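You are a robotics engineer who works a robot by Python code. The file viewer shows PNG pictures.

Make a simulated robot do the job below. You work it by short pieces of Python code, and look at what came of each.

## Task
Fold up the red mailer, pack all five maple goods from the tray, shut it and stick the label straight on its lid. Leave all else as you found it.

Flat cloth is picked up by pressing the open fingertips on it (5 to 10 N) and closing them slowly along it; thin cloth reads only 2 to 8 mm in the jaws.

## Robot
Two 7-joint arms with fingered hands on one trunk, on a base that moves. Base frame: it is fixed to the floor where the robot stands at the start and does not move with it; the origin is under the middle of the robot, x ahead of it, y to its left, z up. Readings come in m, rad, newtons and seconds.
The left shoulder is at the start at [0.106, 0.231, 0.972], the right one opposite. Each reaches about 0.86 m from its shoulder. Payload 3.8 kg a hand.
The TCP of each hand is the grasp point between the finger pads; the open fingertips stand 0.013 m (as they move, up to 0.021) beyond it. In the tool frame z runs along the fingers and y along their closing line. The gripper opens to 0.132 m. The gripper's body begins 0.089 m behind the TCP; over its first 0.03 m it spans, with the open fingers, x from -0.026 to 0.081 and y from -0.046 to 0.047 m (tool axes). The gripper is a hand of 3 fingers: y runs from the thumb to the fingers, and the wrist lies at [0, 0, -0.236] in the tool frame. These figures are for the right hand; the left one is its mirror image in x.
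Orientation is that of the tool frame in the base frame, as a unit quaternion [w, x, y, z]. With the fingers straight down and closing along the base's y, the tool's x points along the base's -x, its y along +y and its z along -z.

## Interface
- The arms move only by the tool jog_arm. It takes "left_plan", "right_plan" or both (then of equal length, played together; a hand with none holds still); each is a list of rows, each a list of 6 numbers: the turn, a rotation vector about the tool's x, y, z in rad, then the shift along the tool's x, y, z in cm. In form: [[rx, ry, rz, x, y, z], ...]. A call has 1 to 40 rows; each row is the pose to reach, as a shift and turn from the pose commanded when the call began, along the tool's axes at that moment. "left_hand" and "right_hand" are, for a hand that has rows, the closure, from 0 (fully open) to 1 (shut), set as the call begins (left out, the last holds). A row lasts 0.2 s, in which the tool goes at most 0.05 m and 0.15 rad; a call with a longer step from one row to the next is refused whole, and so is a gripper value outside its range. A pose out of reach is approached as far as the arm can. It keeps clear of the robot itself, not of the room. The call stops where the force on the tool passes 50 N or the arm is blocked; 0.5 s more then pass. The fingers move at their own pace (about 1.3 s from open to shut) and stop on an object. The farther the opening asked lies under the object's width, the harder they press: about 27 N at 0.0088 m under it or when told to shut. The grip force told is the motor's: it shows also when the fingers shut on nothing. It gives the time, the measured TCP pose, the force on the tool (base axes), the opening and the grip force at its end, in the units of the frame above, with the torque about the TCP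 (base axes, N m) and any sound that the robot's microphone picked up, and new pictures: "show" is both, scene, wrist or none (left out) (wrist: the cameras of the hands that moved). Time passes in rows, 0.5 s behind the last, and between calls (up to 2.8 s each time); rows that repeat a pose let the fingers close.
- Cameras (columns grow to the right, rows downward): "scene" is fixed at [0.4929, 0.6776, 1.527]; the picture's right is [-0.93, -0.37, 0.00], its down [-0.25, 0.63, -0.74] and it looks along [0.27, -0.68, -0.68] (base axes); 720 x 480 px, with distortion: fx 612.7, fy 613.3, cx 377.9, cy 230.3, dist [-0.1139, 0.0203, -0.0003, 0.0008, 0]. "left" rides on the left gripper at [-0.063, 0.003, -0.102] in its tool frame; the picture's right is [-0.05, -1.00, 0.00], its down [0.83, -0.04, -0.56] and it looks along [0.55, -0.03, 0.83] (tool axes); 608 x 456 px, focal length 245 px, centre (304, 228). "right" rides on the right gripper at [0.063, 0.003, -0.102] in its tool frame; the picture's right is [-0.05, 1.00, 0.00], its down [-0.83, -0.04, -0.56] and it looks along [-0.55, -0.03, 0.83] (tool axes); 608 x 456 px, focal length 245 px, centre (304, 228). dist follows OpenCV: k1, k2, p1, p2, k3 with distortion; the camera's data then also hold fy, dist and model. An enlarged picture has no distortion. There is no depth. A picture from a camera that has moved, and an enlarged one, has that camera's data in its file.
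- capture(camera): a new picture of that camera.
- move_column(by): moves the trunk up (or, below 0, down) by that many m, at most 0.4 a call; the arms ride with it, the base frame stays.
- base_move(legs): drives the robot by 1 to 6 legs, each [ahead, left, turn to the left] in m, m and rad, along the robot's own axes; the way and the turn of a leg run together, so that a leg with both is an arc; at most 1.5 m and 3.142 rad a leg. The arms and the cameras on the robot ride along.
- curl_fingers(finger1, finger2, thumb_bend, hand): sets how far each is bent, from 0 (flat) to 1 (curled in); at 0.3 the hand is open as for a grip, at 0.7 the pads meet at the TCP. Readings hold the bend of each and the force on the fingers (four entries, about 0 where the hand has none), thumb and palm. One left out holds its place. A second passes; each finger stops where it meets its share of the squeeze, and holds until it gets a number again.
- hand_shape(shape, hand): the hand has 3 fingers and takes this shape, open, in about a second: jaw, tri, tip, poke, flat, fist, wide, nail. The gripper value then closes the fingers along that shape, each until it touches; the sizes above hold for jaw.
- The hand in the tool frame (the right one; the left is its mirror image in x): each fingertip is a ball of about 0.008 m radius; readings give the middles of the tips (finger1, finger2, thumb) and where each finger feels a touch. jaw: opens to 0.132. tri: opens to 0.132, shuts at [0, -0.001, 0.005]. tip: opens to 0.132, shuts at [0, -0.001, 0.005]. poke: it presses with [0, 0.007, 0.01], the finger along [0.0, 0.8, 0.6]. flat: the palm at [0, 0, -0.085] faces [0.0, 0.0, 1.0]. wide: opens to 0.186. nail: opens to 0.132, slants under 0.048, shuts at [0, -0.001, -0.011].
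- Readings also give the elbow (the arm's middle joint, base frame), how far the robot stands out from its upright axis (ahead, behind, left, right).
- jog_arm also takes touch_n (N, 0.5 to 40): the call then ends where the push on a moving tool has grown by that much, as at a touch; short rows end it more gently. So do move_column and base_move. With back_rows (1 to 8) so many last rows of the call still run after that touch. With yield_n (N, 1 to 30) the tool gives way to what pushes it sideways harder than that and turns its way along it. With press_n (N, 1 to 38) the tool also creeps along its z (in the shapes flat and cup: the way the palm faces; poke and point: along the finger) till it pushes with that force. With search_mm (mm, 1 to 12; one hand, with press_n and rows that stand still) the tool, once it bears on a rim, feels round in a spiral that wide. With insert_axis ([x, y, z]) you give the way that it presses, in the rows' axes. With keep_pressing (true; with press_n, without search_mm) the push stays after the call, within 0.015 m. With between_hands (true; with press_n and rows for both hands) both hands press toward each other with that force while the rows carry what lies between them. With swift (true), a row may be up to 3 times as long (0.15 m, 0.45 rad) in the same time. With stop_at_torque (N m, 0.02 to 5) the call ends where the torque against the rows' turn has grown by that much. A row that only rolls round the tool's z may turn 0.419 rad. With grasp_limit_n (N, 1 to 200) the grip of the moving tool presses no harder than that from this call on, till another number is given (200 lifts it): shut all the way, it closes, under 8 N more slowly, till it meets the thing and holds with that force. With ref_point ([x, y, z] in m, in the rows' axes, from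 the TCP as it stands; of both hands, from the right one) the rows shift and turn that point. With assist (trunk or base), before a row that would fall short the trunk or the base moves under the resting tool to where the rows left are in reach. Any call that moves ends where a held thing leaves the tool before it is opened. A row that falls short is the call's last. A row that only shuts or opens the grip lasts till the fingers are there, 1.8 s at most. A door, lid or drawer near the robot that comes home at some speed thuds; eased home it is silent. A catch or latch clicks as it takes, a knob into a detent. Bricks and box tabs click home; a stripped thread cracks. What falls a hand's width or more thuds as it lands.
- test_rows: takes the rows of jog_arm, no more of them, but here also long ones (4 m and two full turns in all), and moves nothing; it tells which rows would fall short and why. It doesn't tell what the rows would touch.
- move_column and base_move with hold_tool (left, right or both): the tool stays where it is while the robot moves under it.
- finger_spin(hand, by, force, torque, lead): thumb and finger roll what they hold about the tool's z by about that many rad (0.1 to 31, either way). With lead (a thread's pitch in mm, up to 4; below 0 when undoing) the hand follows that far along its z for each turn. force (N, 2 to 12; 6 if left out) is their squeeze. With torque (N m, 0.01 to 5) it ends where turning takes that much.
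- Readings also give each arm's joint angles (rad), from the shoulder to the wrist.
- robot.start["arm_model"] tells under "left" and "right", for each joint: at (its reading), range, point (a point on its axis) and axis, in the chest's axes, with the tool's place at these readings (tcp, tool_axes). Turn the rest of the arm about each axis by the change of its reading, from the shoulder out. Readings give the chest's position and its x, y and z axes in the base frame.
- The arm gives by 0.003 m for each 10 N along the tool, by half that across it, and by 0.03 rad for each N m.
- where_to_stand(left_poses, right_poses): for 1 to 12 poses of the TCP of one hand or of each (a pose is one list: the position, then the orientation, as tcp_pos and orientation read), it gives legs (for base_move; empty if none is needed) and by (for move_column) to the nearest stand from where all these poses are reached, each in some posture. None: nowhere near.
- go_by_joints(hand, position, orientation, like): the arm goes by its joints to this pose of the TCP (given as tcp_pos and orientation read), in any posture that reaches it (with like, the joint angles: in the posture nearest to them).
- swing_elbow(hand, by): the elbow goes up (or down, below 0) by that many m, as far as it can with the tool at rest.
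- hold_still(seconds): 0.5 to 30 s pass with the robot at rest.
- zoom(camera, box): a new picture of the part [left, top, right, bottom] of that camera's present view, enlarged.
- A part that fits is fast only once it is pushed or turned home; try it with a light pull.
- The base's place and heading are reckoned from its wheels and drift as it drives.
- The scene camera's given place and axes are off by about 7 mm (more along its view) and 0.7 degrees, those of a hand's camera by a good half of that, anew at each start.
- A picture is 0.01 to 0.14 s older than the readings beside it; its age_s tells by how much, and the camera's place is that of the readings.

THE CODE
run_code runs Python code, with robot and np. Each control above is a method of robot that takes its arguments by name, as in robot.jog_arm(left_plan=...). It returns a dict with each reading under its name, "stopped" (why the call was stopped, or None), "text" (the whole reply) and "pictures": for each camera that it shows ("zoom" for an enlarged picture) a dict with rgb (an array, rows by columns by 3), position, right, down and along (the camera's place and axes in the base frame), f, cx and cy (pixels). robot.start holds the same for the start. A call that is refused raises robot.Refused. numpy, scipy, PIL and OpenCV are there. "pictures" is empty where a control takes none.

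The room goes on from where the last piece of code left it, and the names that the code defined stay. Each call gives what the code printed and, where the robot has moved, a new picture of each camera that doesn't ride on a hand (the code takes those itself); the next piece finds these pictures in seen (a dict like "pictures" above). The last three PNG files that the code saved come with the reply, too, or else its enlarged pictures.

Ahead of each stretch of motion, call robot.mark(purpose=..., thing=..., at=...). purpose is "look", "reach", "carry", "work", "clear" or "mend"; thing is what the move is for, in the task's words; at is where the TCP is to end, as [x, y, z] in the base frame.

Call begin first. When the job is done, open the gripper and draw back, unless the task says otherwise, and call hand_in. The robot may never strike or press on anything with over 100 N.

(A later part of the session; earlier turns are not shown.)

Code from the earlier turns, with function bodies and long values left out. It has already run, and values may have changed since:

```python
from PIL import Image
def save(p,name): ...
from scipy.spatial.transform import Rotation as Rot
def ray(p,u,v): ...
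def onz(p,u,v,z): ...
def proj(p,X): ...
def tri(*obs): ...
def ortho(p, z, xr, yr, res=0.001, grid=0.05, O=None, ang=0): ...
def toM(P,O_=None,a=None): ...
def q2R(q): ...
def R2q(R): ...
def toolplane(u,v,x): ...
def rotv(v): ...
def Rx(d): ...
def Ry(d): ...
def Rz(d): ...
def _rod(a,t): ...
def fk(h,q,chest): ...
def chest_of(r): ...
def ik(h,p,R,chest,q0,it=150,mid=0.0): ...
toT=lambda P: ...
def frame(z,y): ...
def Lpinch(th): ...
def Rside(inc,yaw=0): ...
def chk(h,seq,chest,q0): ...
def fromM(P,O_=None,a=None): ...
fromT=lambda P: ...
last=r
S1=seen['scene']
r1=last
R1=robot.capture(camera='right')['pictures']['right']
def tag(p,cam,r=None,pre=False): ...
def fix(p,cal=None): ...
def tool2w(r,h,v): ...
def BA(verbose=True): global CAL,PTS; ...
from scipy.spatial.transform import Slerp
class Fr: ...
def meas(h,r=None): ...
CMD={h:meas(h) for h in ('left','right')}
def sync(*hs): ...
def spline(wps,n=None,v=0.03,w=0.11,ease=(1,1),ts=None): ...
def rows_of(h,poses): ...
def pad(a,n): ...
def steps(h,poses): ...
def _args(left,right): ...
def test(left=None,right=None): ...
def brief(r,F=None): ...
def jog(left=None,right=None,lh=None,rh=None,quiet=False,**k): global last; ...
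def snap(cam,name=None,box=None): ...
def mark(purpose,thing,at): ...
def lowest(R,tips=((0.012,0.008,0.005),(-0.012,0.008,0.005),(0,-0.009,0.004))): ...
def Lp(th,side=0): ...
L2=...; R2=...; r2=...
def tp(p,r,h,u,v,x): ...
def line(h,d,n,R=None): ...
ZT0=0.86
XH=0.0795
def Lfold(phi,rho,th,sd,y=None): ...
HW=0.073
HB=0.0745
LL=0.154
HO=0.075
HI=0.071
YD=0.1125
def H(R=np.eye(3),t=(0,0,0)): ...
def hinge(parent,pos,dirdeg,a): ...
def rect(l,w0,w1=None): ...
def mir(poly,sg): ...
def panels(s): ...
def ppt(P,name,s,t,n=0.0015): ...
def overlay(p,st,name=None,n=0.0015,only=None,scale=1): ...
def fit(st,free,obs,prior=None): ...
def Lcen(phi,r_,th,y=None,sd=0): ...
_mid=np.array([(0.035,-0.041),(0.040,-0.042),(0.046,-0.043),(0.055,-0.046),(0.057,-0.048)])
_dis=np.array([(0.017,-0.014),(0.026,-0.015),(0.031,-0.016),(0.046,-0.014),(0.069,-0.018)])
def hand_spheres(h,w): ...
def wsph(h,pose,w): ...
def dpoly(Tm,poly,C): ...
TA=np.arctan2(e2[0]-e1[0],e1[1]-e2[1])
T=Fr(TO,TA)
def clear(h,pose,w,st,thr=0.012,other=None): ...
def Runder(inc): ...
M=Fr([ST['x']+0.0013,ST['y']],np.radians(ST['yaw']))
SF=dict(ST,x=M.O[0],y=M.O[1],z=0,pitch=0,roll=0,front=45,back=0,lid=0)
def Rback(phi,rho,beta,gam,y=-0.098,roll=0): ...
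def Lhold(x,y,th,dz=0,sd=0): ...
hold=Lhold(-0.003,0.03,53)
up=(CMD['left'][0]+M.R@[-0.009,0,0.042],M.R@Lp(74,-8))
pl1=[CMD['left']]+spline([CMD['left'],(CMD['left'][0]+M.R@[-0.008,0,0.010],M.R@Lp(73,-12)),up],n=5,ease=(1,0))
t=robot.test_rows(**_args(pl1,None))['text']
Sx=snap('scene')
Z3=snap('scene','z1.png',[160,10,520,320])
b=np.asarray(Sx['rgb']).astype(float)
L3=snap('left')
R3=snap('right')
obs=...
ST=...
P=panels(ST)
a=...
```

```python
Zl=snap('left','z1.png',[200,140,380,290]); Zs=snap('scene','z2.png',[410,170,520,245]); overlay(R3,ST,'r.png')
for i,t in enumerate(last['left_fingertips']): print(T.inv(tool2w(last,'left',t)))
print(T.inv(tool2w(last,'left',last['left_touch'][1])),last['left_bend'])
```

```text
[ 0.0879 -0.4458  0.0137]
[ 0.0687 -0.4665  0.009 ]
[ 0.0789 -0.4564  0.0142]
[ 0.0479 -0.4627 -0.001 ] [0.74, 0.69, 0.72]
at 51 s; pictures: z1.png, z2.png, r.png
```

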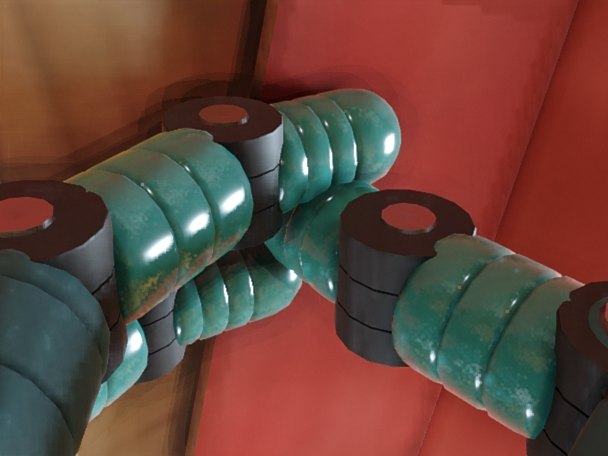

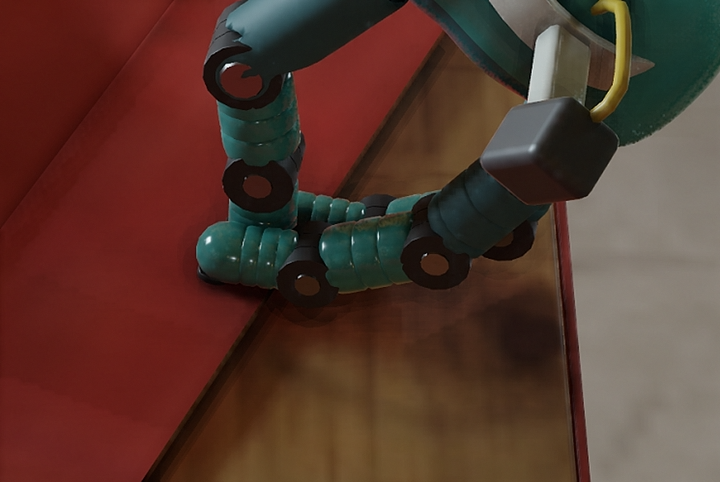

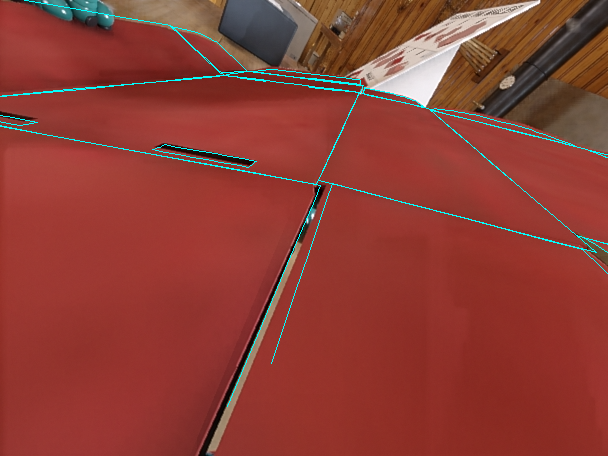

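```python
pp,RR=meas('left')
for n,a,b in [('f1 dist',(Zs,307,285),(Zl,224,114)),('f1 mid',(Zs,435,263),(Zl,15,214)),('th dist',(Zs,258,187),(Zl,408,217)),('f1 tip',(Zs,224,250),(Zl,360,132))]:
    X,e=tri((fix(a[0]),*a[1:]),(fix(b[0]),*b[1:])); print(n,RR.T@(X-pp),e)
for n,u,v,x in [('f1 dist',307,285,-0.0215),('f1 mid',435,263,-0.023),('th dist',258,187,-0.0095),('th mid',243,79,-0.011),('f1 tip',224,250,-0.012)]: print(n,tp(Zs,last,'left',u,v,x))
for n,u,v,x in [('f1 dist',224,114,-0.0215),('f1 mid',15,214,-0.023),('th dist',408,217,-0.0095),('f1 tip',360,132,-0.012)]: print(n,tp(Zl,last,'left',u,v,x))
for n,u,v,x in [('f mid',104,217,-0.023),('f dist',180,176,-0.0215),('f tip',232,179,-0.012),('t mid',480,262,-0.011),('t dist',401,213,-0.0095)]: print('.54',n,tp(L2,r2,'left',u,v,x))
for n,u,v,x in [('f mid',435,213,0.023),('f dist',365,177,0.0215),('t mid',157,256,0.011),('t dist',239,213,0.0095)]: print('.68',n,tp(R2,r2,'right',u,v,x))
for n,u,v,x in [('f mid',524,226,0.023),('f dist',492,178,0.0215),('t mid',112,268,0.011),('t dist',129,221,0.0095)]: print('.3',n,tp(R1,r1,'right',u,v,x))
```

```text
f1 dist [-0.0186  0.0161 -0.0101] [4.38865257346164e-05, 4.388652573454675e-05]
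f1 mid [-0.0194  0.0325 -0.0405] [0.00026363423374732814, 0.0002636342337472977]
th dist [-0.0083 -0.0093 -0.0173] [0.00021223634754893023, 0.00021223634754876703]
f1 tip [-0.0117 -0.0029  0.0025] [8.504312269467353e-05, 8.504312269497434e-05]
f1 dist [-0.0215  0.0148 -0.0122]
f1 mid [-0.023   0.0306 -0.043 ]
th dist [-0.0095 -0.0096 -0.018 ]
th mid [-0.011 -0.035 -0.042]
f1 tip [-0.012  -0.0029  0.0024]
f1 dist [-0.0215  0.0151 -0.017 ]
f1 mid [-0.023   0.0299 -0.0466]
th dist [-0.0095 -0.0091 -0.0198]
f1 tip [-0.012  -0.003   0.0018]
.54 f mid [-0.023   0.0546 -0.0506]
.54 f dist [-0.0215  0.0491 -0.0171]
.54 f tip [-0.012   0.0356  0.0049]
.54 t mid [-0.011  -0.0543 -0.0483]
.54 t dist [-0.0095 -0.0403 -0.0164]
.68 f mid [ 0.023   0.0355 -0.0444]
.68 f dist [ 0.0215  0.0233 -0.0131]
.68 t mid [ 0.011  -0.0479 -0.0419]
.68 t dist [ 0.0095 -0.0279 -0.0144]
.3 f mid [ 0.023   0.0525 -0.0526]
.3 f dist [ 0.0215  0.0658 -0.0202]
.3 t mid [ 0.011  -0.061  -0.0467]
.3 t dist [ 0.0095 -0.0753 -0.0156]
at 51 s; pictures: none, as the robot has not moved
```

```python
_dis[0]=(0.0165,-0.0115); _mid[0]=(0.032,-0.041); _dis[1]=(0.026,-0.013); _mid[1]=(0.038,-0.042)
P=panels(ST); Hc=ppt(P,'base',-XH,0,0); dl=T.R@np.array([-0.082,0.0,0]); ya=np.radians(ST['yaw'])
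M=Fr((Hc+dl)[:2]+XH*np.array([np.cos(ya),np.sin(ya)]),ya); print(T.inv(M.O))
Rd=M.R@Lp(80); f1=tool2w(last,'left',last['left_fingertips'][0]); p0=f1+M.R@[0.003,0,0]-Rd@np.array([-0.012,-0.002,0.004]); p0[2]=ZT0+0.0115
pl1=spline([CMD['left'],(p0,Rd)],n=7); pl2=spline([(p0,Rd),(p0+dl,Rd)],n=10)
rt=Rback(33,0.100,-9,3,-0.107)
pr2=spline([CMD['right'],rt],n=10)
for i,x in enumerate(pr2):
    f=(pl2[i][0]-p0); st=dict(ST,x=ST['x']+f[0],y=ST['y']+f[1]); print(T.inv(x[0]),clear('right',x,0,st))
test(pl1+pl2,[CMD['right']]*7+pr2)
```

```text
[ 0.1242 -0.5245  0.    ]
[ 0.2362 -0.6333  0.0432] [('back', 'f1_m', 2), ('eBR', 'body', -4), ('oR', 'body', 4), ('sR', 'body', 4), ('iR', 'body', 4)]
[ 0.2367 -0.6399  0.0428] [('back', 'f1_m', 7), ('eBR', 'body', -1), ('oR', 'body', 9), ('sR', 'body', 10), ('iR', 'body', 10)]
[ 0.2374 -0.6479  0.0422] [('eBR', 'cam', 3)]
[ 0.2381 -0.6559  0.0416] [('eBR', 'cam', 3)]
[ 0.2388 -0.6639  0.041 ] [('eBR', 'cam', -1)]
[ 0.2395 -0.672   0.0404] [('eBR', 'cam', -3), ('table', 'box', 12)]
[ 0.2402 -0.68    0.0398] [('eBR', 'cam', -3), ('table', 'box', 11)]
[ 0.2409 -0.6877  0.0392] [('eBR', 'cam', 3), ('table', 'box', 11)]
[ 0.2413 -0.6932  0.0388] [('eBR', 'cam', 9), ('table', 'box', 10)]
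[ 0.2416 -0.6961  0.0386] [('table', 'box', 10)]
left 17 rows, max step 0.010 m 0.091 rad
right 17 rows, max step 0.008 m 0.030 rad
every row is in reach
left fingertips at the last pose, as now bent (base frame): [[0.583, -0.1, 0.868], [0.565, -0.122, 0.869], [0.576, -0.111, 0.871]]
right fingertips at the last pose, as now bent (base frame): [[0.871, -0.269, 0.907], [0.883, -0.275, 0.887], [0.876, -0.275, 0.897]]
at 53 s; pictures: scene
```

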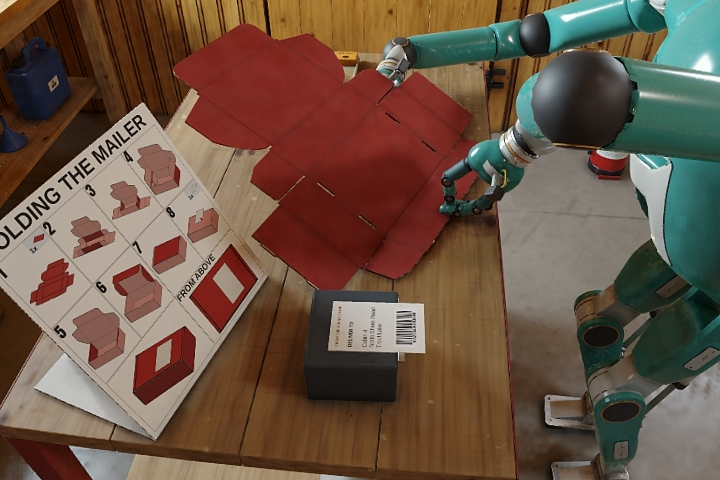

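```python
rt=Rback(33,0.100,-9,3,-0.110)
mid=(CMD['right'][0]+M.R@[0.012,-0.03,-0.003],Slerp([0,1],Rot.from_matrix([CMD['right'][1],rt[1]]))(0.5).as_matrix())
pr2=spline([CMD['right'],mid,rt],n=12); pl=pl1+pl2
for i,x in enumerate(pad(pr2,17)):
    f=(pl[i][0]-p0) if i>=7 else np.zeros(3); c=clear('right',x,0,dict(ST,x=ST['x']+f[0],y=ST['y']+f[1]),thr=0.008); print(i,c)
mark('mend','red mailer',pl2[-1][0])
r=jog(pl1+[pl1[-1]],pr2[:8])
print(r['left_finger forces'],r['left_fingertips'],[(k,r[k]) for k in r if 'touch' in k or 'mean' in k])
L3=snap('left'); R3=snap('right'); Z3=snap('scene',None,[160,10,520,320])
overlay(Z3,ST,'z1.png'); overlay(L3,ST,'l.png'); overlay(R3,ST,'r.png')
```

```text
0 [('back', 'f1_m', 1), ('eBR', 'body', -6), ('oR', 'body', 2), ('sR', 'body', 2), ('iR', 'body', 2)]
1 [('back', 'f1_m', 3), ('eBR', 'body', -5), ('oR', 'body', 3), ('sR', 'body', 2), ('iR', 'body', 1)]
2 [('back', 'f1_m', 6), ('eBR', 'body', -3), ('oR', 'body', 5), ('sR', 'body', 3), ('iR', 'body', 1)]
3 [('eBR', 'body', 1), ('oR', 'body', 8), ('sR', 'body', 6), ('iR', 'body', 1)]
4 [('eBR', 'f1_p', 2), ('iR', 'body', 1)]
5 [('eBR', 'f1_p', 4), ('iR', 'body', 1)]
6 [('eBR', 'f1_p', 5), ('iR', 'body', 2)]
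7 [('iR', 'body', 5)]
8 []
9 []
10 []
11 []
12 []
13 []
14 []
15 []
16 []
t 55.9 stopped: None []
  left at [-0.0618  0.0465  0.0138] z [ 0.18  0.   -0.98] off cmd mm [2.  0.1 2.3] F [-0.1 -1.2  4. ] T [ 0.03 -0.06  0.  ] w 0.0009 g 23.0 q [ 2.15  0.81 -1.94  1.95 -1.57  0.91  1.14]
  right at [ 0.1646 -0.1011  0.0383] z [-0.02  0.99 -0.15] off cmd mm [ 0.8 -2.6 -1.2] F [-0.1  0.2 -1.1] T [ 0.02  0.04 -0.01] w 0.0003 g 26.6 q [ 0.8   0.86 -0.43  1.29  2.36 -0.9  -0.52]
  >> ["left joints allow a turn about the tool's z of: [4.014, -1.745]", "right joints allow a turn about the tool's z of: [3.665, -2.618]"]
[0.0, 0.1, 0.0, 0.0, 0.0, 0.0] [[-0.0119, -0.0014, 0.0031], [0.0121, 0.0164, 0.002], [-0.0001, 0.0058, -0.0008]] []
at 56 s; pictures: scene, z1.png, l.png, r.png
```

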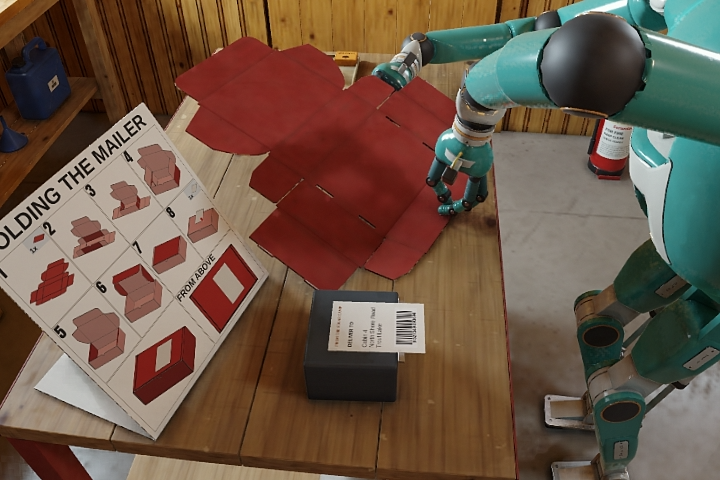

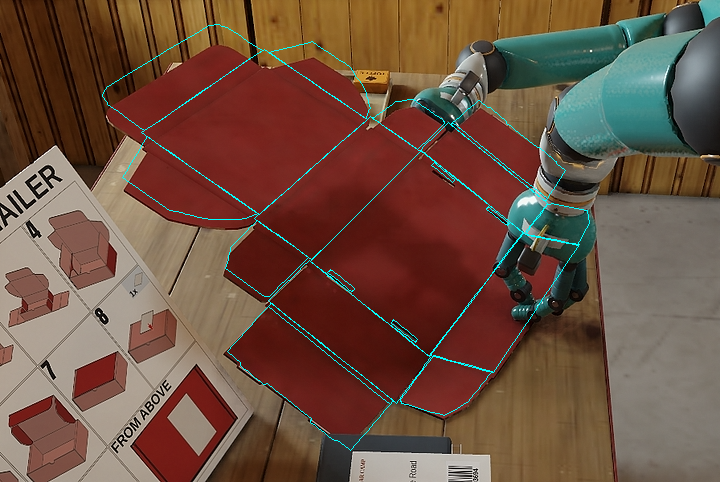

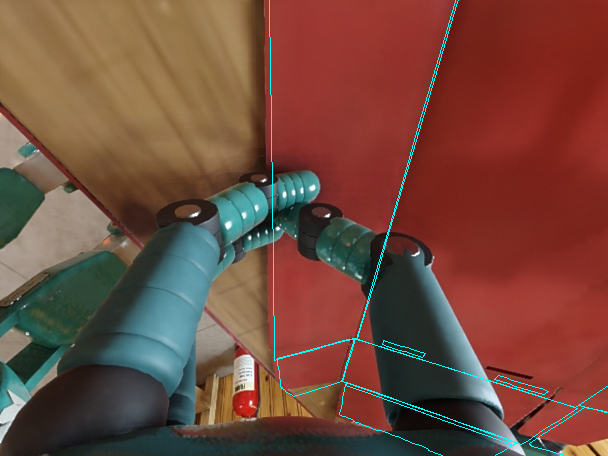

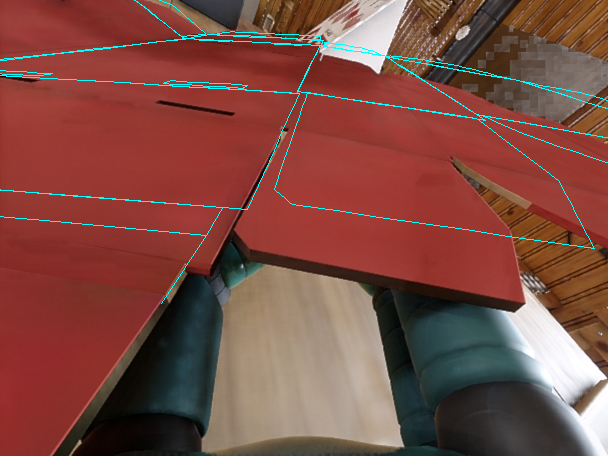

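```python
pa=p0+[0,0,-0.003]
pl=[(pa,Rd)]+spline([(pa,Rd),(pa+0.3*dl,Rd)],n=4,ease=(1,0))
r=jog(pl,pr2[8:])
print(r['left_finger forces'],r['left_fingertips'],[(k,r[k]) for k in r if 'touch' in k or 'mean' in k])
L3=snap('left'); R3=snap('right'); Z3=snap('scene',None,[160,10,520,320]); st=dict(ST,x=ST['x']+0.3*dl[0],y=ST['y']+0.3*dl[1])
overlay(Z3,st,'z1.png'); overlay(L3,st,'l.png'); overlay(R3,st,'r.png')
```

```text
t 60.5 stopped: None []
  left at [-0.0842  0.0384  0.0117] z [ 0.18  0.   -0.98] off cmd mm [2.2 1.6 3.2] F [1.1 1.1 6.6] T [ 0.01  0.   -0.01] w 0.0008 g 27.3 q [ 2.15  0.81 -1.94  2.03 -1.63  0.91  1.24]
  right at [ 0.1755 -0.1178  0.0376] z [ 0.04  0.99 -0.15] off cmd mm [ 0.6 -2.4 -1. ] F [ 0.3  0.5 -0.4] T [-0.    0.03 -0.01] w 0.0003 g 27.5 q [ 0.76  0.88 -0.4   1.31  2.36 -0.86 -0.49]
  >> ["left joints allow a turn about the tool's z of: [4.189, -1.745]", "right joints allow a turn about the tool's z of: [3.665, -2.618]"]
[0.0, 0.0, 0.0, 0.0, 0.0, 0.0] [[-0.0119, -0.0046, 0.0006], [0.0118, 0.0136, 0.0002], [0.0, 0.0067, -0.002]] []
at 61 s; pictures: scene, z1.png, l.png, r.png
```

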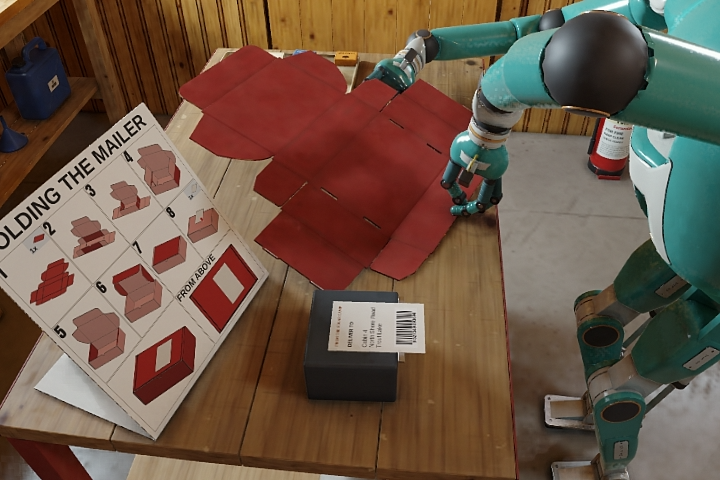

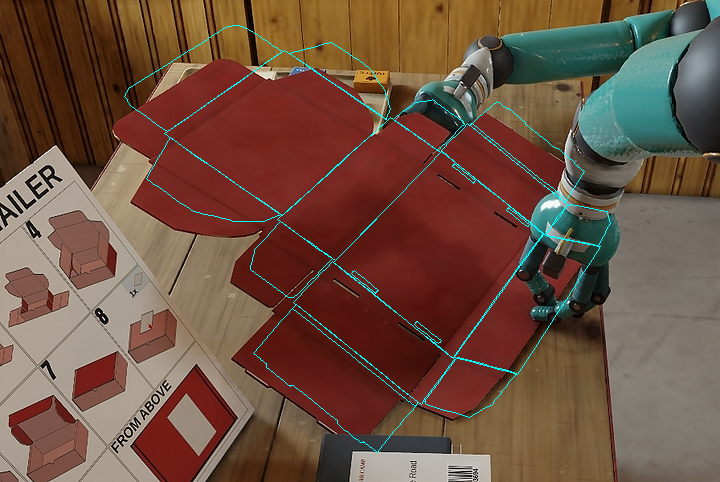

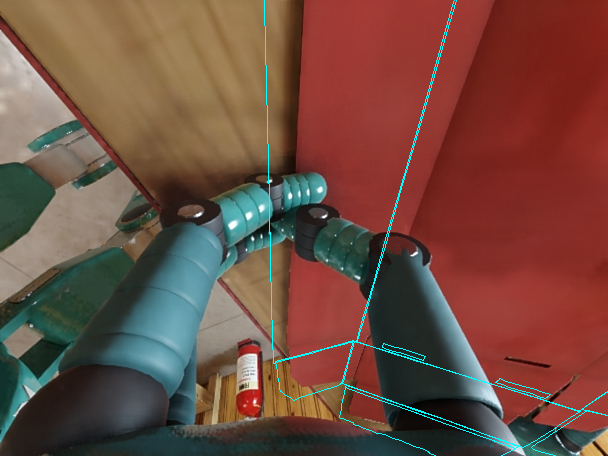

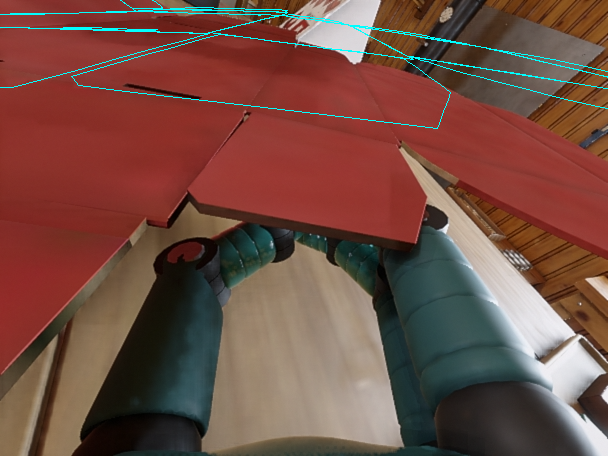

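```python
pn=meas('left')[0]; up=(pn+M.R@[0.022,0,0.045],M.R@Lp(76))
mark('mend','red mailer',up[0])
r=jog(spline([(pn,Rd),(pn+M.R@[0.006,0,0.015],M.R@Lp(79)),up],n=5,ease=(1,0)))
L3=snap('left','l.png'); R3=snap('right','r.png'); Z3=snap('scene','z1.png',[160,10,520,320])
```

```text
t 62.7 stopped: None []
  left at [-0.0622  0.0398  0.0562] z [ 0.24  0.   -0.97] off cmd mm [-0.   1.3 -0.5] F [-0.4 -0.1  0.7] T [-0.01 -0.01  0.02] w 0.0 g 26.8 q [ 2.24  0.86 -1.91  2.02 -1.57  0.93  1.19]
  right at [ 0.1766 -0.1176  0.0376] z [ 0.04  0.99 -0.15] off cmd mm [ 1.7 -2.2 -1. ] F [ 0.1  0.1 -0.8] T [0.05 0.03 0.02] w 0.0003 g 26.8 q [ 0.76  0.89 -0.39  1.32  2.36 -0.86 -0.49]
  >> ["left joints allow a turn about the tool's z of: [4.189, -1.745]"]
at 63 s; pictures: scene, l.png, r.png, z1.png
```

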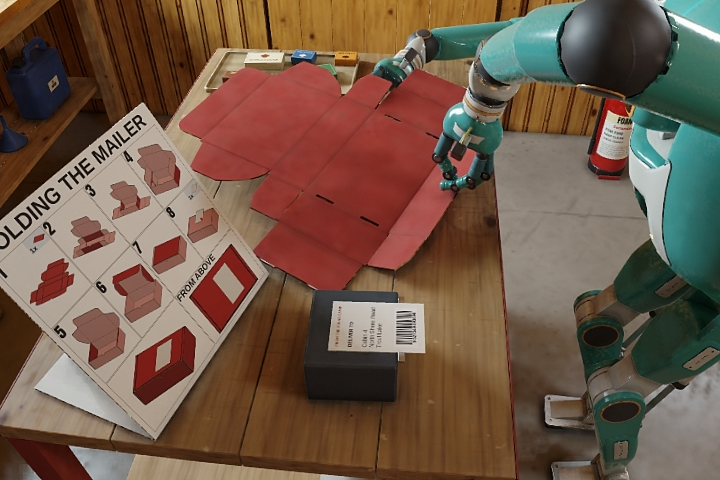

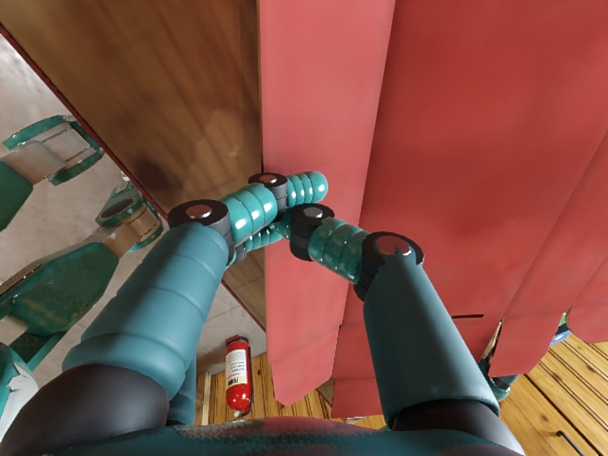

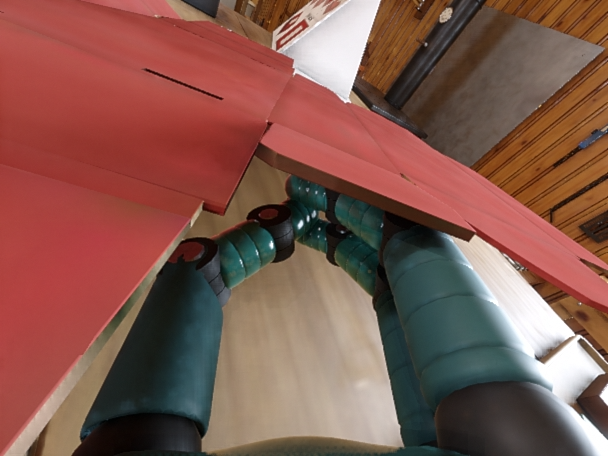

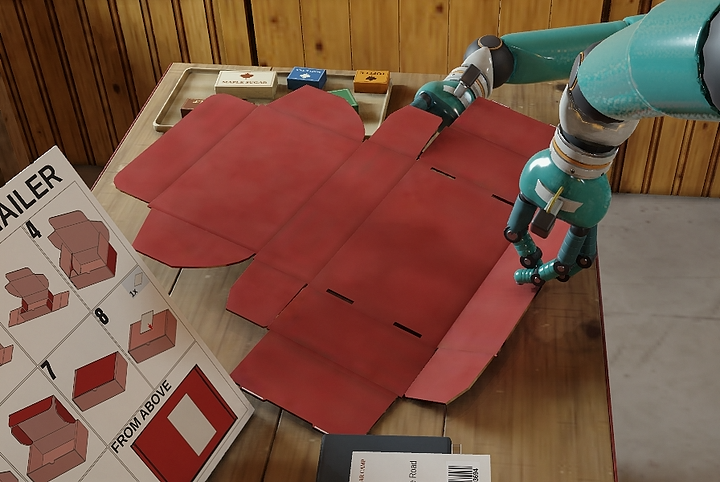

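```python
obs=[(Z3,327,291,'base',0.0583,0.1176),(Z3,353,303,'base',0.026,0.1176),(Z3,394,324,'base',-0.026,0.1176),(Z3,421,337,'base',-0.0583,0.1176),(Z3,431,168,'base',0.0583,-0.1176),(Z3,455,178,'base',0.026,-0.1176),(Z3,493,195,'base',-0.026,-0.1176),
(Z3,306,85,'dR',0.0645,0.125),(Z3,132,246,'dL',0.0645,-0.125),(Z3,175,266,'dL',0.0645,-0.066),(Z3,226,307,'eBL',0.0755,-0.055),(Z3,148,205,'lid',LL,YD),(Z3,256,106,'lid',LL,-YD),(Z3,230,378,'iL',HI,-0.0737),(Z3,480,97,'iR',HI,0.0737),
(L3,483,316,'base',0.0583,-0.1176),(L3,274,401,'eFR',0.0505,-0.0675),(L3,287,406,'eFR',0.0755,-0.055),(L3,333,417,'iR',HI,-0.0737),
(R3,144,69,'base',0.026,-0.1176),(R3,223,99,'base',0.0583,-0.1176),(Z3,447,403,'eFL',0.0755,0.055),(Z3,405,396,'eFL',0.0755,0.0075),(Z3,497,354,'front',HW,-0.1218)]
ST=fit(dict(ST,pitch=-10,roll=-5,front=44),['x','y','z','yaw','pitch','roll','front','back','lid','oR','oL'],obs)
ST=fit(ST,['eBR'],[(R3,475,231,'eBR',0.0755,0.055),(Z3,407,105,'eBR',0.0755,0.055)])
overlay(Z3,ST,'z1.png'); overlay(L3,ST,'l.png'); overlay(R3,ST,'r.png')
P=panels(ST)
for a in [('base',-XH,0),('base',-XH,0.12),('base',-XH,-0.12),('base',0,0),('iL',HI,0.074),('iL',HI,-0.074),('iR',HI,0.074),('iR',HI,-0.074),('back',HB,-0.1125),('front',HW,0),('tuck',0.068,0),('dL',0.0645,-0.125),('dR',0.0645,0.066),('dR',0.0645,0.125)]: print(a,T.inv(ppt(P,*a,-0.0015)))
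for h in ('left','right'): print(h,T.inv(meas(h)[0]),clear(h,meas(h),0,ST))
print('yaw to table',ST['yaw']-np.degrees(TA))
```

```text
{'x': 0.7853, 'y': -0.1249, 'z': 0.0326, 'yaw': -6.8, 'pitch': -9.7, 'roll': -6.3, 'front': 30.0, 'back': -1.5, 'lid': -4.3, 'oR': 0.0, 'oL': 3.7} res mm [ 0.8 -1.6  0.3 -0.7  1.4 -0.6  0.9 -0.2  0.6  0.  -0.4  0.7 -0.3  1.   0.7  0.8 -2.4  1.7 -3.1  0.1 -0.2 -0.3 -1.   0.   5.7 -2.3 -2.4  0.  -2.6 -0.1  0.4
  1.5  0.2 -0.1 -0.6  2.6 -5.1  0.2  0.7  1.4  0.4  0.7  0.1  1.2  2.8  2.6 -0.3  0. ]
{'eBR': 8.9} res mm [ 1.9  2.5  2.5 -0.4]
('base', -0.0795, 0) [ 0.1238 -0.497   0.0193]
('base', -0.0795, 0.12) [ 0.1726 -0.3882  0.0063]
('base', -0.0795, -0.12) [ 0.075  -0.6059  0.0323]
('base', 0, 0) [ 0.1959 -0.5278  0.0326]
('iL', 0.071, 0.074) [ 0.2397 -0.2478  0.0001]
('iL', 0.071, -0.074) [ 0.3739 -0.3051  0.025 ]
('iR', 0.071, 0.074) [ 0.1509 -0.8063  0.075 ]
('iR', 0.071, -0.074) [ 0.0167 -0.749   0.0501]
('back', 0.0745, -0.1125) [ 0.2899 -0.6897  0.0687]
('front', 0.073, 0) [ 0.0617 -0.4662  0.0445]
('tuck', 0.068, 0) [ 0.5383 -0.6768  0.0716]
('dL', 0.0645, -0.125) [ 0.5217 -0.4773  0.0459]
('dR', 0.0645, 0.066) [ 0.3238 -0.7746  0.0802]
('dR', 0.0645, 0.125) [ 0.3777 -0.7983  0.0842]
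left [ 0.0824 -0.4637  0.0562] [('front', 'f2_tip', 3)]
right [ 0.2411 -0.7015  0.0376] [('eBR', 'f1_m', 0), ('iR', 'body', 5), ('table', 'box', 9)]
yaw to table -23.096921568839676
at 63 s; pictures: z1.png, l.png, r.png
```

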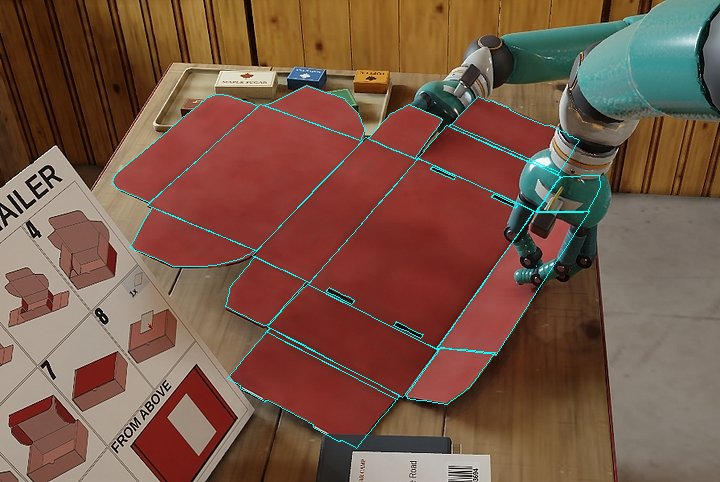

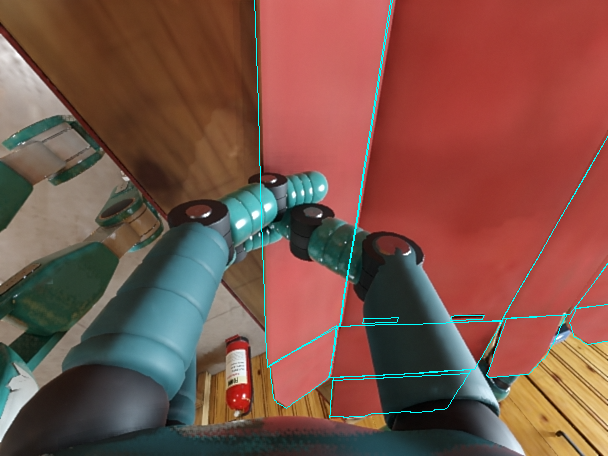

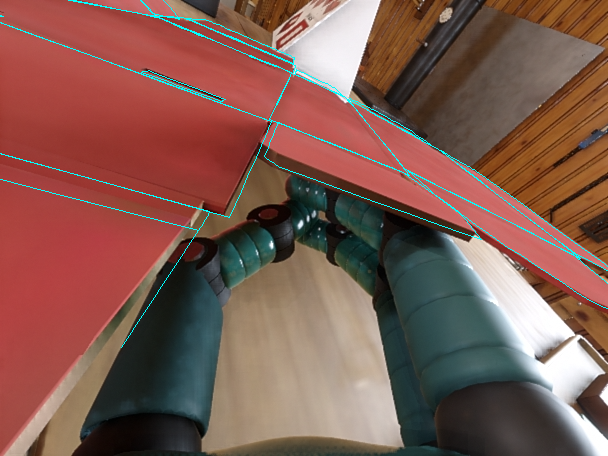

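```python
up2=(CMD['left'][0]+M.R@[0.004,0,0.046],M.R@Lp(70))
r=jog(spline([CMD['left'],up2],n=7))
L3=snap('left','l.png'); R3=snap('right','r.png'); Z3=snap('scene','z1.png',[160,10,520,320])
```

```text
t 67.1 stopped: None []
  left at [-0.0609  0.0392  0.1023] z [ 0.34  0.   -0.94] off cmd mm [-2.7  0.8 -0.4] F [ 0.   0.  -0.4] T [-0.02  0.01  0.01] w 0.0 g 27.1 q [ 2.31  0.93 -1.87  2.1  -1.61  0.95  1.25]
  right at [ 0.1756 -0.1167  0.0373] z [ 0.04  0.99 -0.15] off cmd mm [ 0.7 -1.3 -1.3] F [-0.   0.3 -1.1] T [-0.01 -0.02  0.02] w 0.0003 g 26.9 q [ 0.76  0.89 -0.4   1.32  2.36 -0.86 -0.49]
  >> ["left joints allow a turn about the tool's z of: [4.189, -1.745]"]
at 68 s; pictures: scene, l.png, r.png, z1.png
```

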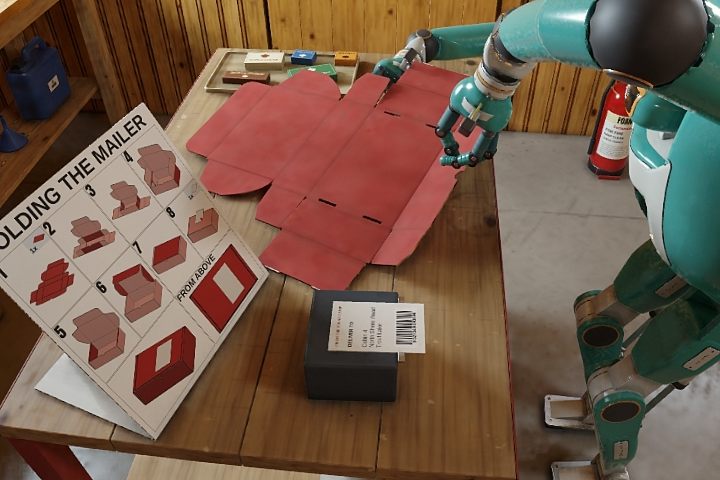

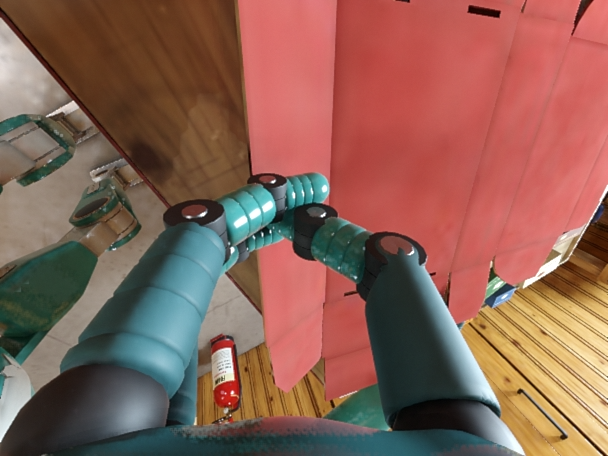

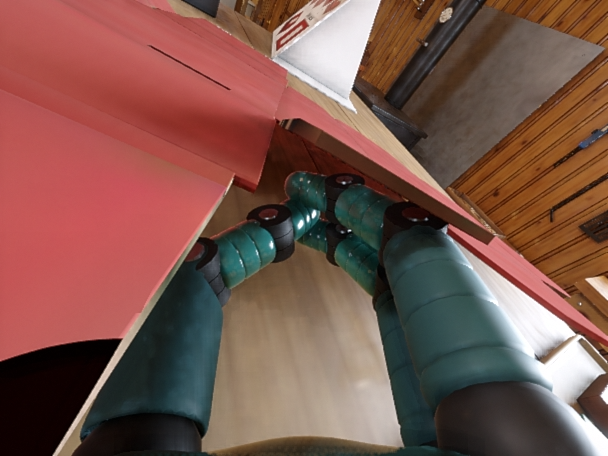

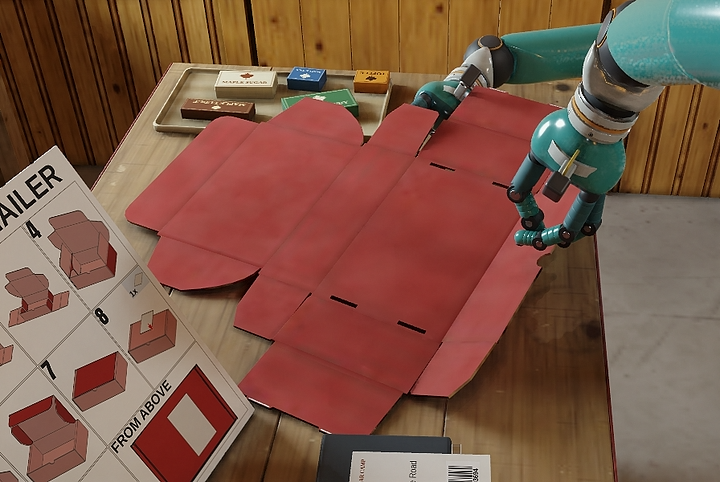

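```python
obs=[(Z3,331,297,'base',0.0583,0.1176),(Z3,357,306,'base',0.026,0.1176),(Z3,398,321,'base',-0.026,0.1176),(Z3,426,332,'base',-0.0583,0.1176),(Z3,431,164,'base',0.0583,-0.1176),(Z3,455,171,'base',0.026,-0.1176),(Z3,492,183,'base',-0.026,-0.1176),
(Z3,302,101,'dR',0.0645,0.125),(Z3,234,325,'eBL',0.0755,-0.055),(Z3,158,235,'lid',LL,YD),(Z3,259,125,'lid',LL,-YD),(Z3,478,86,'iR',HI,0.0737),(Z3,271,344,'oL',HO,-0.0808),(Z3,409,394,'oL',HO,0.0808),
(L3,469,9,'base',0.026,0.1176),(L3,500,14,'base',0.0583,0.1176),(L3,345,295,'base',-0.0583,-0.1176),(L3,274,387,'eFR',0.0505,-0.0675),(L3,287,392,'eFR',0.0755,-0.055),(L3,325,398,'iR',HI,-0.0737),
(R3,149,46,'base',0.026,-0.1176),(R3,230,90,'base',0.0583,-0.1176),(Z3,450,397,'eFL',0.0755,0.055),(Z3,411,393,'eFL',0.0755,0.0075),(Z3,498,343,'front',HW,-0.1218),(Z3,537,261,'front',HW-0.01,0)]
ST=fit(dict(ST,pitch=0,roll=-10,front=35,z=0.045),['x','y','z','yaw','pitch','roll','front','back','lid','oR','oL'],obs)
ST=fit(ST,['eBR'],[(R3,495,236,'eBR',0.0755,0.055),(Z3,405,104,'eBR',0.0755,0.055)])
overlay(Z3,ST,'z1.png'); overlay(L3,ST,'l.png')
P=panels(ST)
for a in [('base',-XH,0),('base',0,0),('iL',HI,0.074),('iL',HI,-0.074),('iR',HI,0.074),('back',HB,-0.1125),('front',HW,0),('tuck',0.068,0),('dL',0.0645,-0.125),('dR',0.0645,0.066),('dR',0.0645,0.125)]: print(a,T.inv(ppt(P,*a,-0.0015)))
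for h in ('left','right'): print(h,T.inv(meas(h)[0]),clear(h,meas(h),0,ST))
print(M.R.T@P['front'][0][:3,:3])
```

```text
{'x': 0.7848, 'y': -0.1286, 'z': 0.0366, 'yaw': -7.0, 'pitch': -1.1, 'roll': -10.5, 'front': 27.3, 'back': -2.0, 'lid': -3.0, 'oR': -0.8, 'oL': 2.0} res mm [ 0.3 -0.4 -0.4  0.1  0.8  0.9 -0.3 -0.  -0.4 -0.3 -0.9 -0.   1.6 -0.1  6.4 -1.6 -0.4  0.6  0.2  1.4  4.9 -0.9 -3.2  2.6  2.1 -2.9 -1.1  1.5  0.6 -0.6  1.3
  0.1 -0.6  0.7  1.5 -1.8 -0.4  1.3 -0.6  1.7  0.7  3.3  0.5  3.   0.2  0.6  2.1  2.   0.1 -0.4  2.2 -0.6]
{'eBR': 10.2} res mm [ 1.6  4.8 -0.2 -0.3]
('base', -0.0795, 0) [ 0.1211 -0.4998  0.035 ]
('base', 0, 0) [ 0.1942 -0.5312  0.0366]
('iL', 0.071, 0.074) [ 0.2343 -0.2525 -0.0097]
('iL', 0.071, -0.074) [ 0.3702 -0.3109 -0.0068]
('iR', 0.071, 0.074) [ 0.1542 -0.8092  0.0861]
('back', 0.0745, -0.1125) [ 0.2914 -0.6938  0.0576]
('front', 0.073, 0) [ 0.0627 -0.468   0.0668]
('tuck', 0.068, 0) [ 0.5375 -0.6829  0.0225]
('dL', 0.0645, -0.125) [ 0.5184 -0.4836 -0.0033]
('dR', 0.0645, 0.066) [ 0.3262 -0.7789  0.0649]
('dR', 0.0645, 0.125) [ 0.3799 -0.803   0.061 ]
left [ 0.0833 -0.4647  0.1023] []
right [ 0.2406 -0.7003  0.0373] [('back', 'f1_tip', 11), ('eBR', 'f1_m', -3), ('iR', 'cam', 0), ('table', 'box', 8)]
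[[-0.8969 -0.0097  0.4421]
 [ 0.0889 -0.9833  0.1587]
 [ 0.4331  0.1816  0.8828]]
at 68 s; pictures: z1.png, l.png
```

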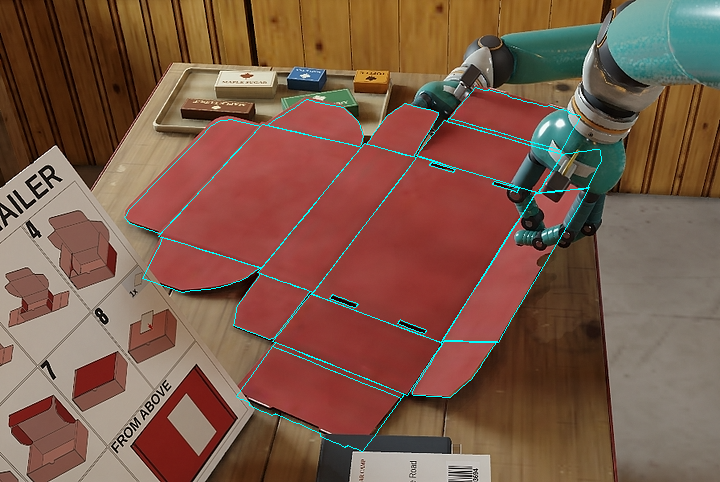

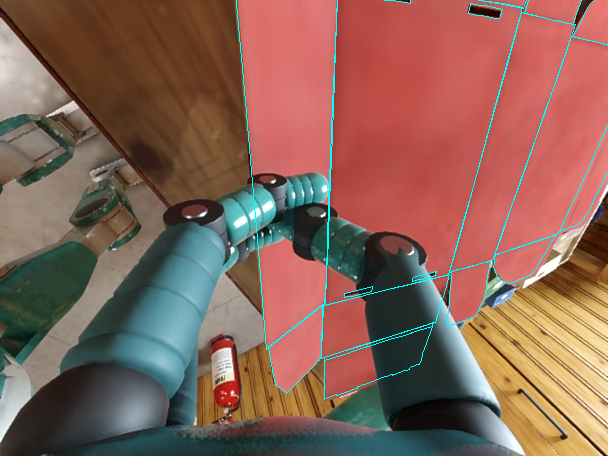

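```python
Fw=P['front'][0]; av,nv=Fw[:3,0],Fw[:3,2]
def Wp(a,n,t=-0.04): return (Fw@np.array([a,t,n,1]))[:3]
print((np.linalg.inv(Fw)@np.r_[meas('left')[0],1]))
Rb=Rz(ST['yaw'])@Rx(ST['roll'])
pinA=(Wp(0.047,0.002),Rb@Lp(54,-20))
w=[CMD['left'],(Wp(0.078,0.044),Rz(ST['yaw'])@Rx(-5)@Lp(62,-10)),(Wp(0.072,0.012),Rb@Lp(55,-19)),pinA]
pl=spline(w,n=12,ts=[5,3,3])
for i,x in enumerate(pl): print(M.inv(x[0]),clear('left',x,min(0.07,0.018*i),ST,thr=0.015))
M2=Fr(T.p([0.098,-0.50,0])[:2],TA+np.radians(-11))
liftA=M2.P([-0.108,0.04,0.135],Rx(-14)@Ry(4)@Lp(70,-14)); downA=M2.P([-0.118,0.04,0.034],Lp(66,-14))
test(pl+spline([pinA,liftA,downA],n=20))
```

```text
[ 0.0735 -0.0047  0.0394  1.    ]
[-0.0589  0.0441  0.1027] []
[-0.0599  0.0532  0.1027] []
[-0.0611  0.0635  0.1025] [('front', 'f2_tip', 15)]
[-0.062   0.0709  0.1023] []
[-0.0625  0.0747  0.102 ] []
[-0.0637  0.0746  0.0988] [('front', 'f2_tip', 15)]
[-0.0683  0.0722  0.0855] [('front', 'f2_tip', 15)]
[-0.0713  0.0697  0.072 ] []
[-0.0689  0.068   0.0634] []
[-0.0629  0.0668  0.057 ] []
[-0.0571  0.066   0.0532] []
[-0.0534  0.0657  0.0514] [('table', 'f2_tip', 14)]
left 32 rows, max step 0.019 m 0.056 rad
every row is in reach
left fingertips at the last pose, as now bent (base frame): [[0.565, -0.084, 0.898], [0.552, -0.109, 0.885], [0.553, -0.098, 0.893]]
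at 70 s; pictures: scene
```

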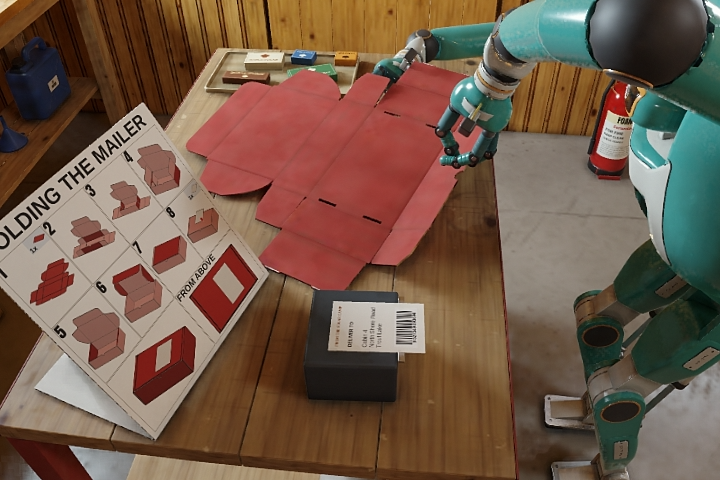

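```python
pinA=(Wp(0.047,0.003,-0.02),Rb@Lp(54,-20))
w=[CMD['left'],(Wp(0.078,0.044,-0.012),Rz(ST['yaw'])@Rx(-5)@Lp(62,-10)),(Wp(0.072,0.013,-0.018),Rb@Lp(55,-19)),pinA]
pl=spline(w,n=12,ts=[5,3,3])
mark('mend','red mailer',pinA[0])
r=jog(pl,lh=0.47,quiet=True)
L3=snap('left'); overlay(L3,ST,'z1.png')
r=jog([pinA]*7,lh=1.0)
print(r['left_finger forces'],r['left_fingertips'],[(k,r[k]) for k in r if 'touch' in k or 'mean' in k])
L3=snap('left','l.png'); R3=snap('right','r.png')
```

```text
>> ["left joints allow a turn about the tool's z of: [5.585, -1.92]"]
t 78.0 stopped: None []
  left at [-0.0535  0.0465  0.0556] z [ 0.56  0.19 -0.81] off cmd mm [-0.4  0.4 -0.3] F [-0.3  1.   0.6] T [-0.02 -0.05  0.04] w 0.0024 g 26.7 q [ 2.23  0.76 -1.97  2.24 -2.2   1.14  1.93]
  right at [ 0.1758 -0.117   0.0371] z [ 0.04  0.99 -0.15] off cmd mm [ 0.9 -1.6 -1.5] F [-0.6 -0.8 -0.6] T [0.02 0.02 0.01] w 0.0003 g 27.0 q [ 0.76  0.9  -0.42  1.31  2.39 -0.85 -0.51]
  >> ["left joints allow a turn about the tool's z of: [5.585, -1.92]"]
[11.3, 10.5, 0.0, 0.0, 22.4, 0.1] [[-0.0127, 0.0076, 0.0045], [0.0119, 0.0052, 0.0036], [0.0008, -0.008, 0.003]] [('left_mean force', [0.23, 0.08, 0.09]), ('left_touch', [[-0.0118, 0.0029, 0.0029], [0.0105, -0.0001, 0.0016], [0.0005, -0.0035, 0.0046]]), ('right_mean force', [-0.05, 0.01, -0.46]), ('right_touch', [[0.0192, 0.0393, -0.0369], None, None])]
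at 79 s; pictures: scene, z1.png, l.png, r.png
```

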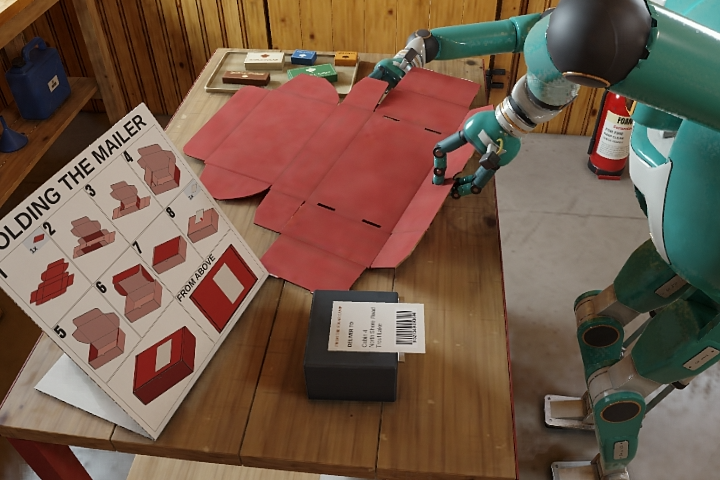

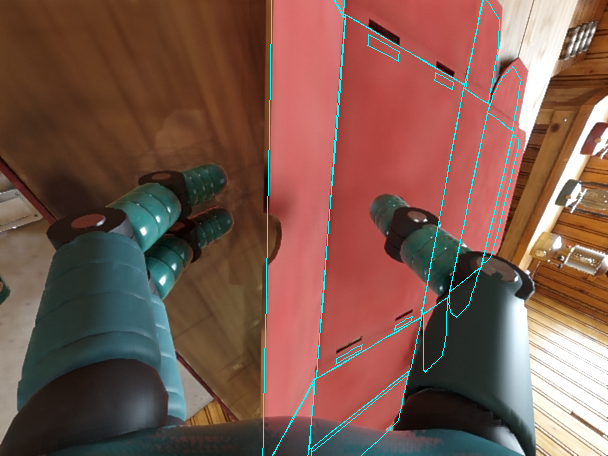

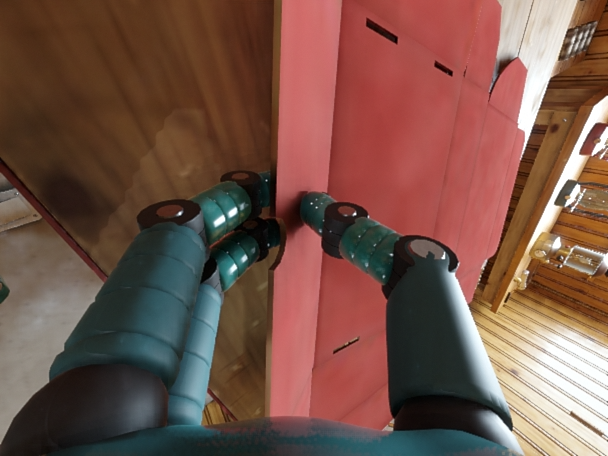

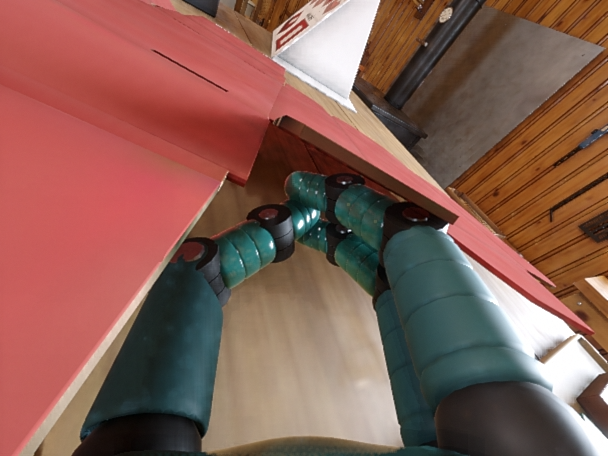

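```python
M2=Fr(T.p([0.098,-0.508,0])[:2],TA+np.radians(-11))
liftA=M2.P([-0.108,0.012+0.012,0.135],Rx(-13)@Lp(70,-20))
midA=(pinA[0]*0.6+liftA[0]*0.4+[0,0,0.025],Slerp([0,1],Rot.from_matrix([pinA[1],liftA[1]]))(0.35).as_matrix())
pl=spline([CMD['left'],midA,liftA],n=14)
und=M2.P([0.178,-0.116,0.027],Runder(16))
pr_=[CMD['right']]*4+spline([CMD['right'],(0.5*(CMD['right'][0]+und[0])+M2.R@[0.003,-0.012,0.0],Slerp([0,1],Rot.from_matrix([CMD['right'][1],und[1]]))(0.6).as_matrix()),und],n=12)
print([clear('right',x,0,None,thr=0.006) for x in pr_[4::2]])
t=robot.test_rows(**_args(pl,pr_))['text']; print(t.split('\n')[0])
if 'short' not in t:
    mark('mend','red mailer',liftA[0])
    r=jog(pl,pr_); M=M2
    print(r['left_finger forces'],r['left_fingertips'],[(k,r[k]) for k in r if 'touch' in k or 'mean' in k])
    L3=snap('left','l.png'); R3=snap('right','r.png'); Z3=snap('scene','z1.png',[200,40,560,340])
```

```text
[[], [], [], [], [], []]
every row is in reach
t 84.9 stopped: None []
  left at [-0.141   0.0072  0.1362] z [ 0.29  0.2  -0.94] off cmd mm [0.2 1.  1.2] F [-0.1 -0.3 -0.2] T [ 0.08 -0.05  0.02] w 0.0018 g 27.1 q [ 2.47  0.82 -1.77  2.3  -1.5   1.21  1.82]
  right at [ 0.1685 -0.0741  0.0263] z [-0.19  0.94 -0.27] off cmd mm [ 1.  -2.3 -0.7] F [-0.1  0.6 -0.8] T [ 0.02  0.   -0.02] w 0.0003 g 26.7 q [ 1.05  0.84 -0.65  1.04  2.39 -1.1   0.02]
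  >> ["left joints allow a turn about the tool's z of: [4.712, -1.222]", "right joints allow a turn about the tool's z of: [3.142, -3.142]"]
[12.3, 11.9, 0.0, 0.0, 23.8, 0.0] [[-0.0121, 0.0061, 0.0039], [0.0119, 0.0052, 0.0036], [0.0008, -0.008, 0.003]] [('left_touch', [[-0.0113, 0.0013, 0.0035], [0.0113, 0.0011, 0.0025], [-0.0002, -0.0038, 0.0043]])]
at 86 s; pictures: scene, l.png, r.png, z1.png
```

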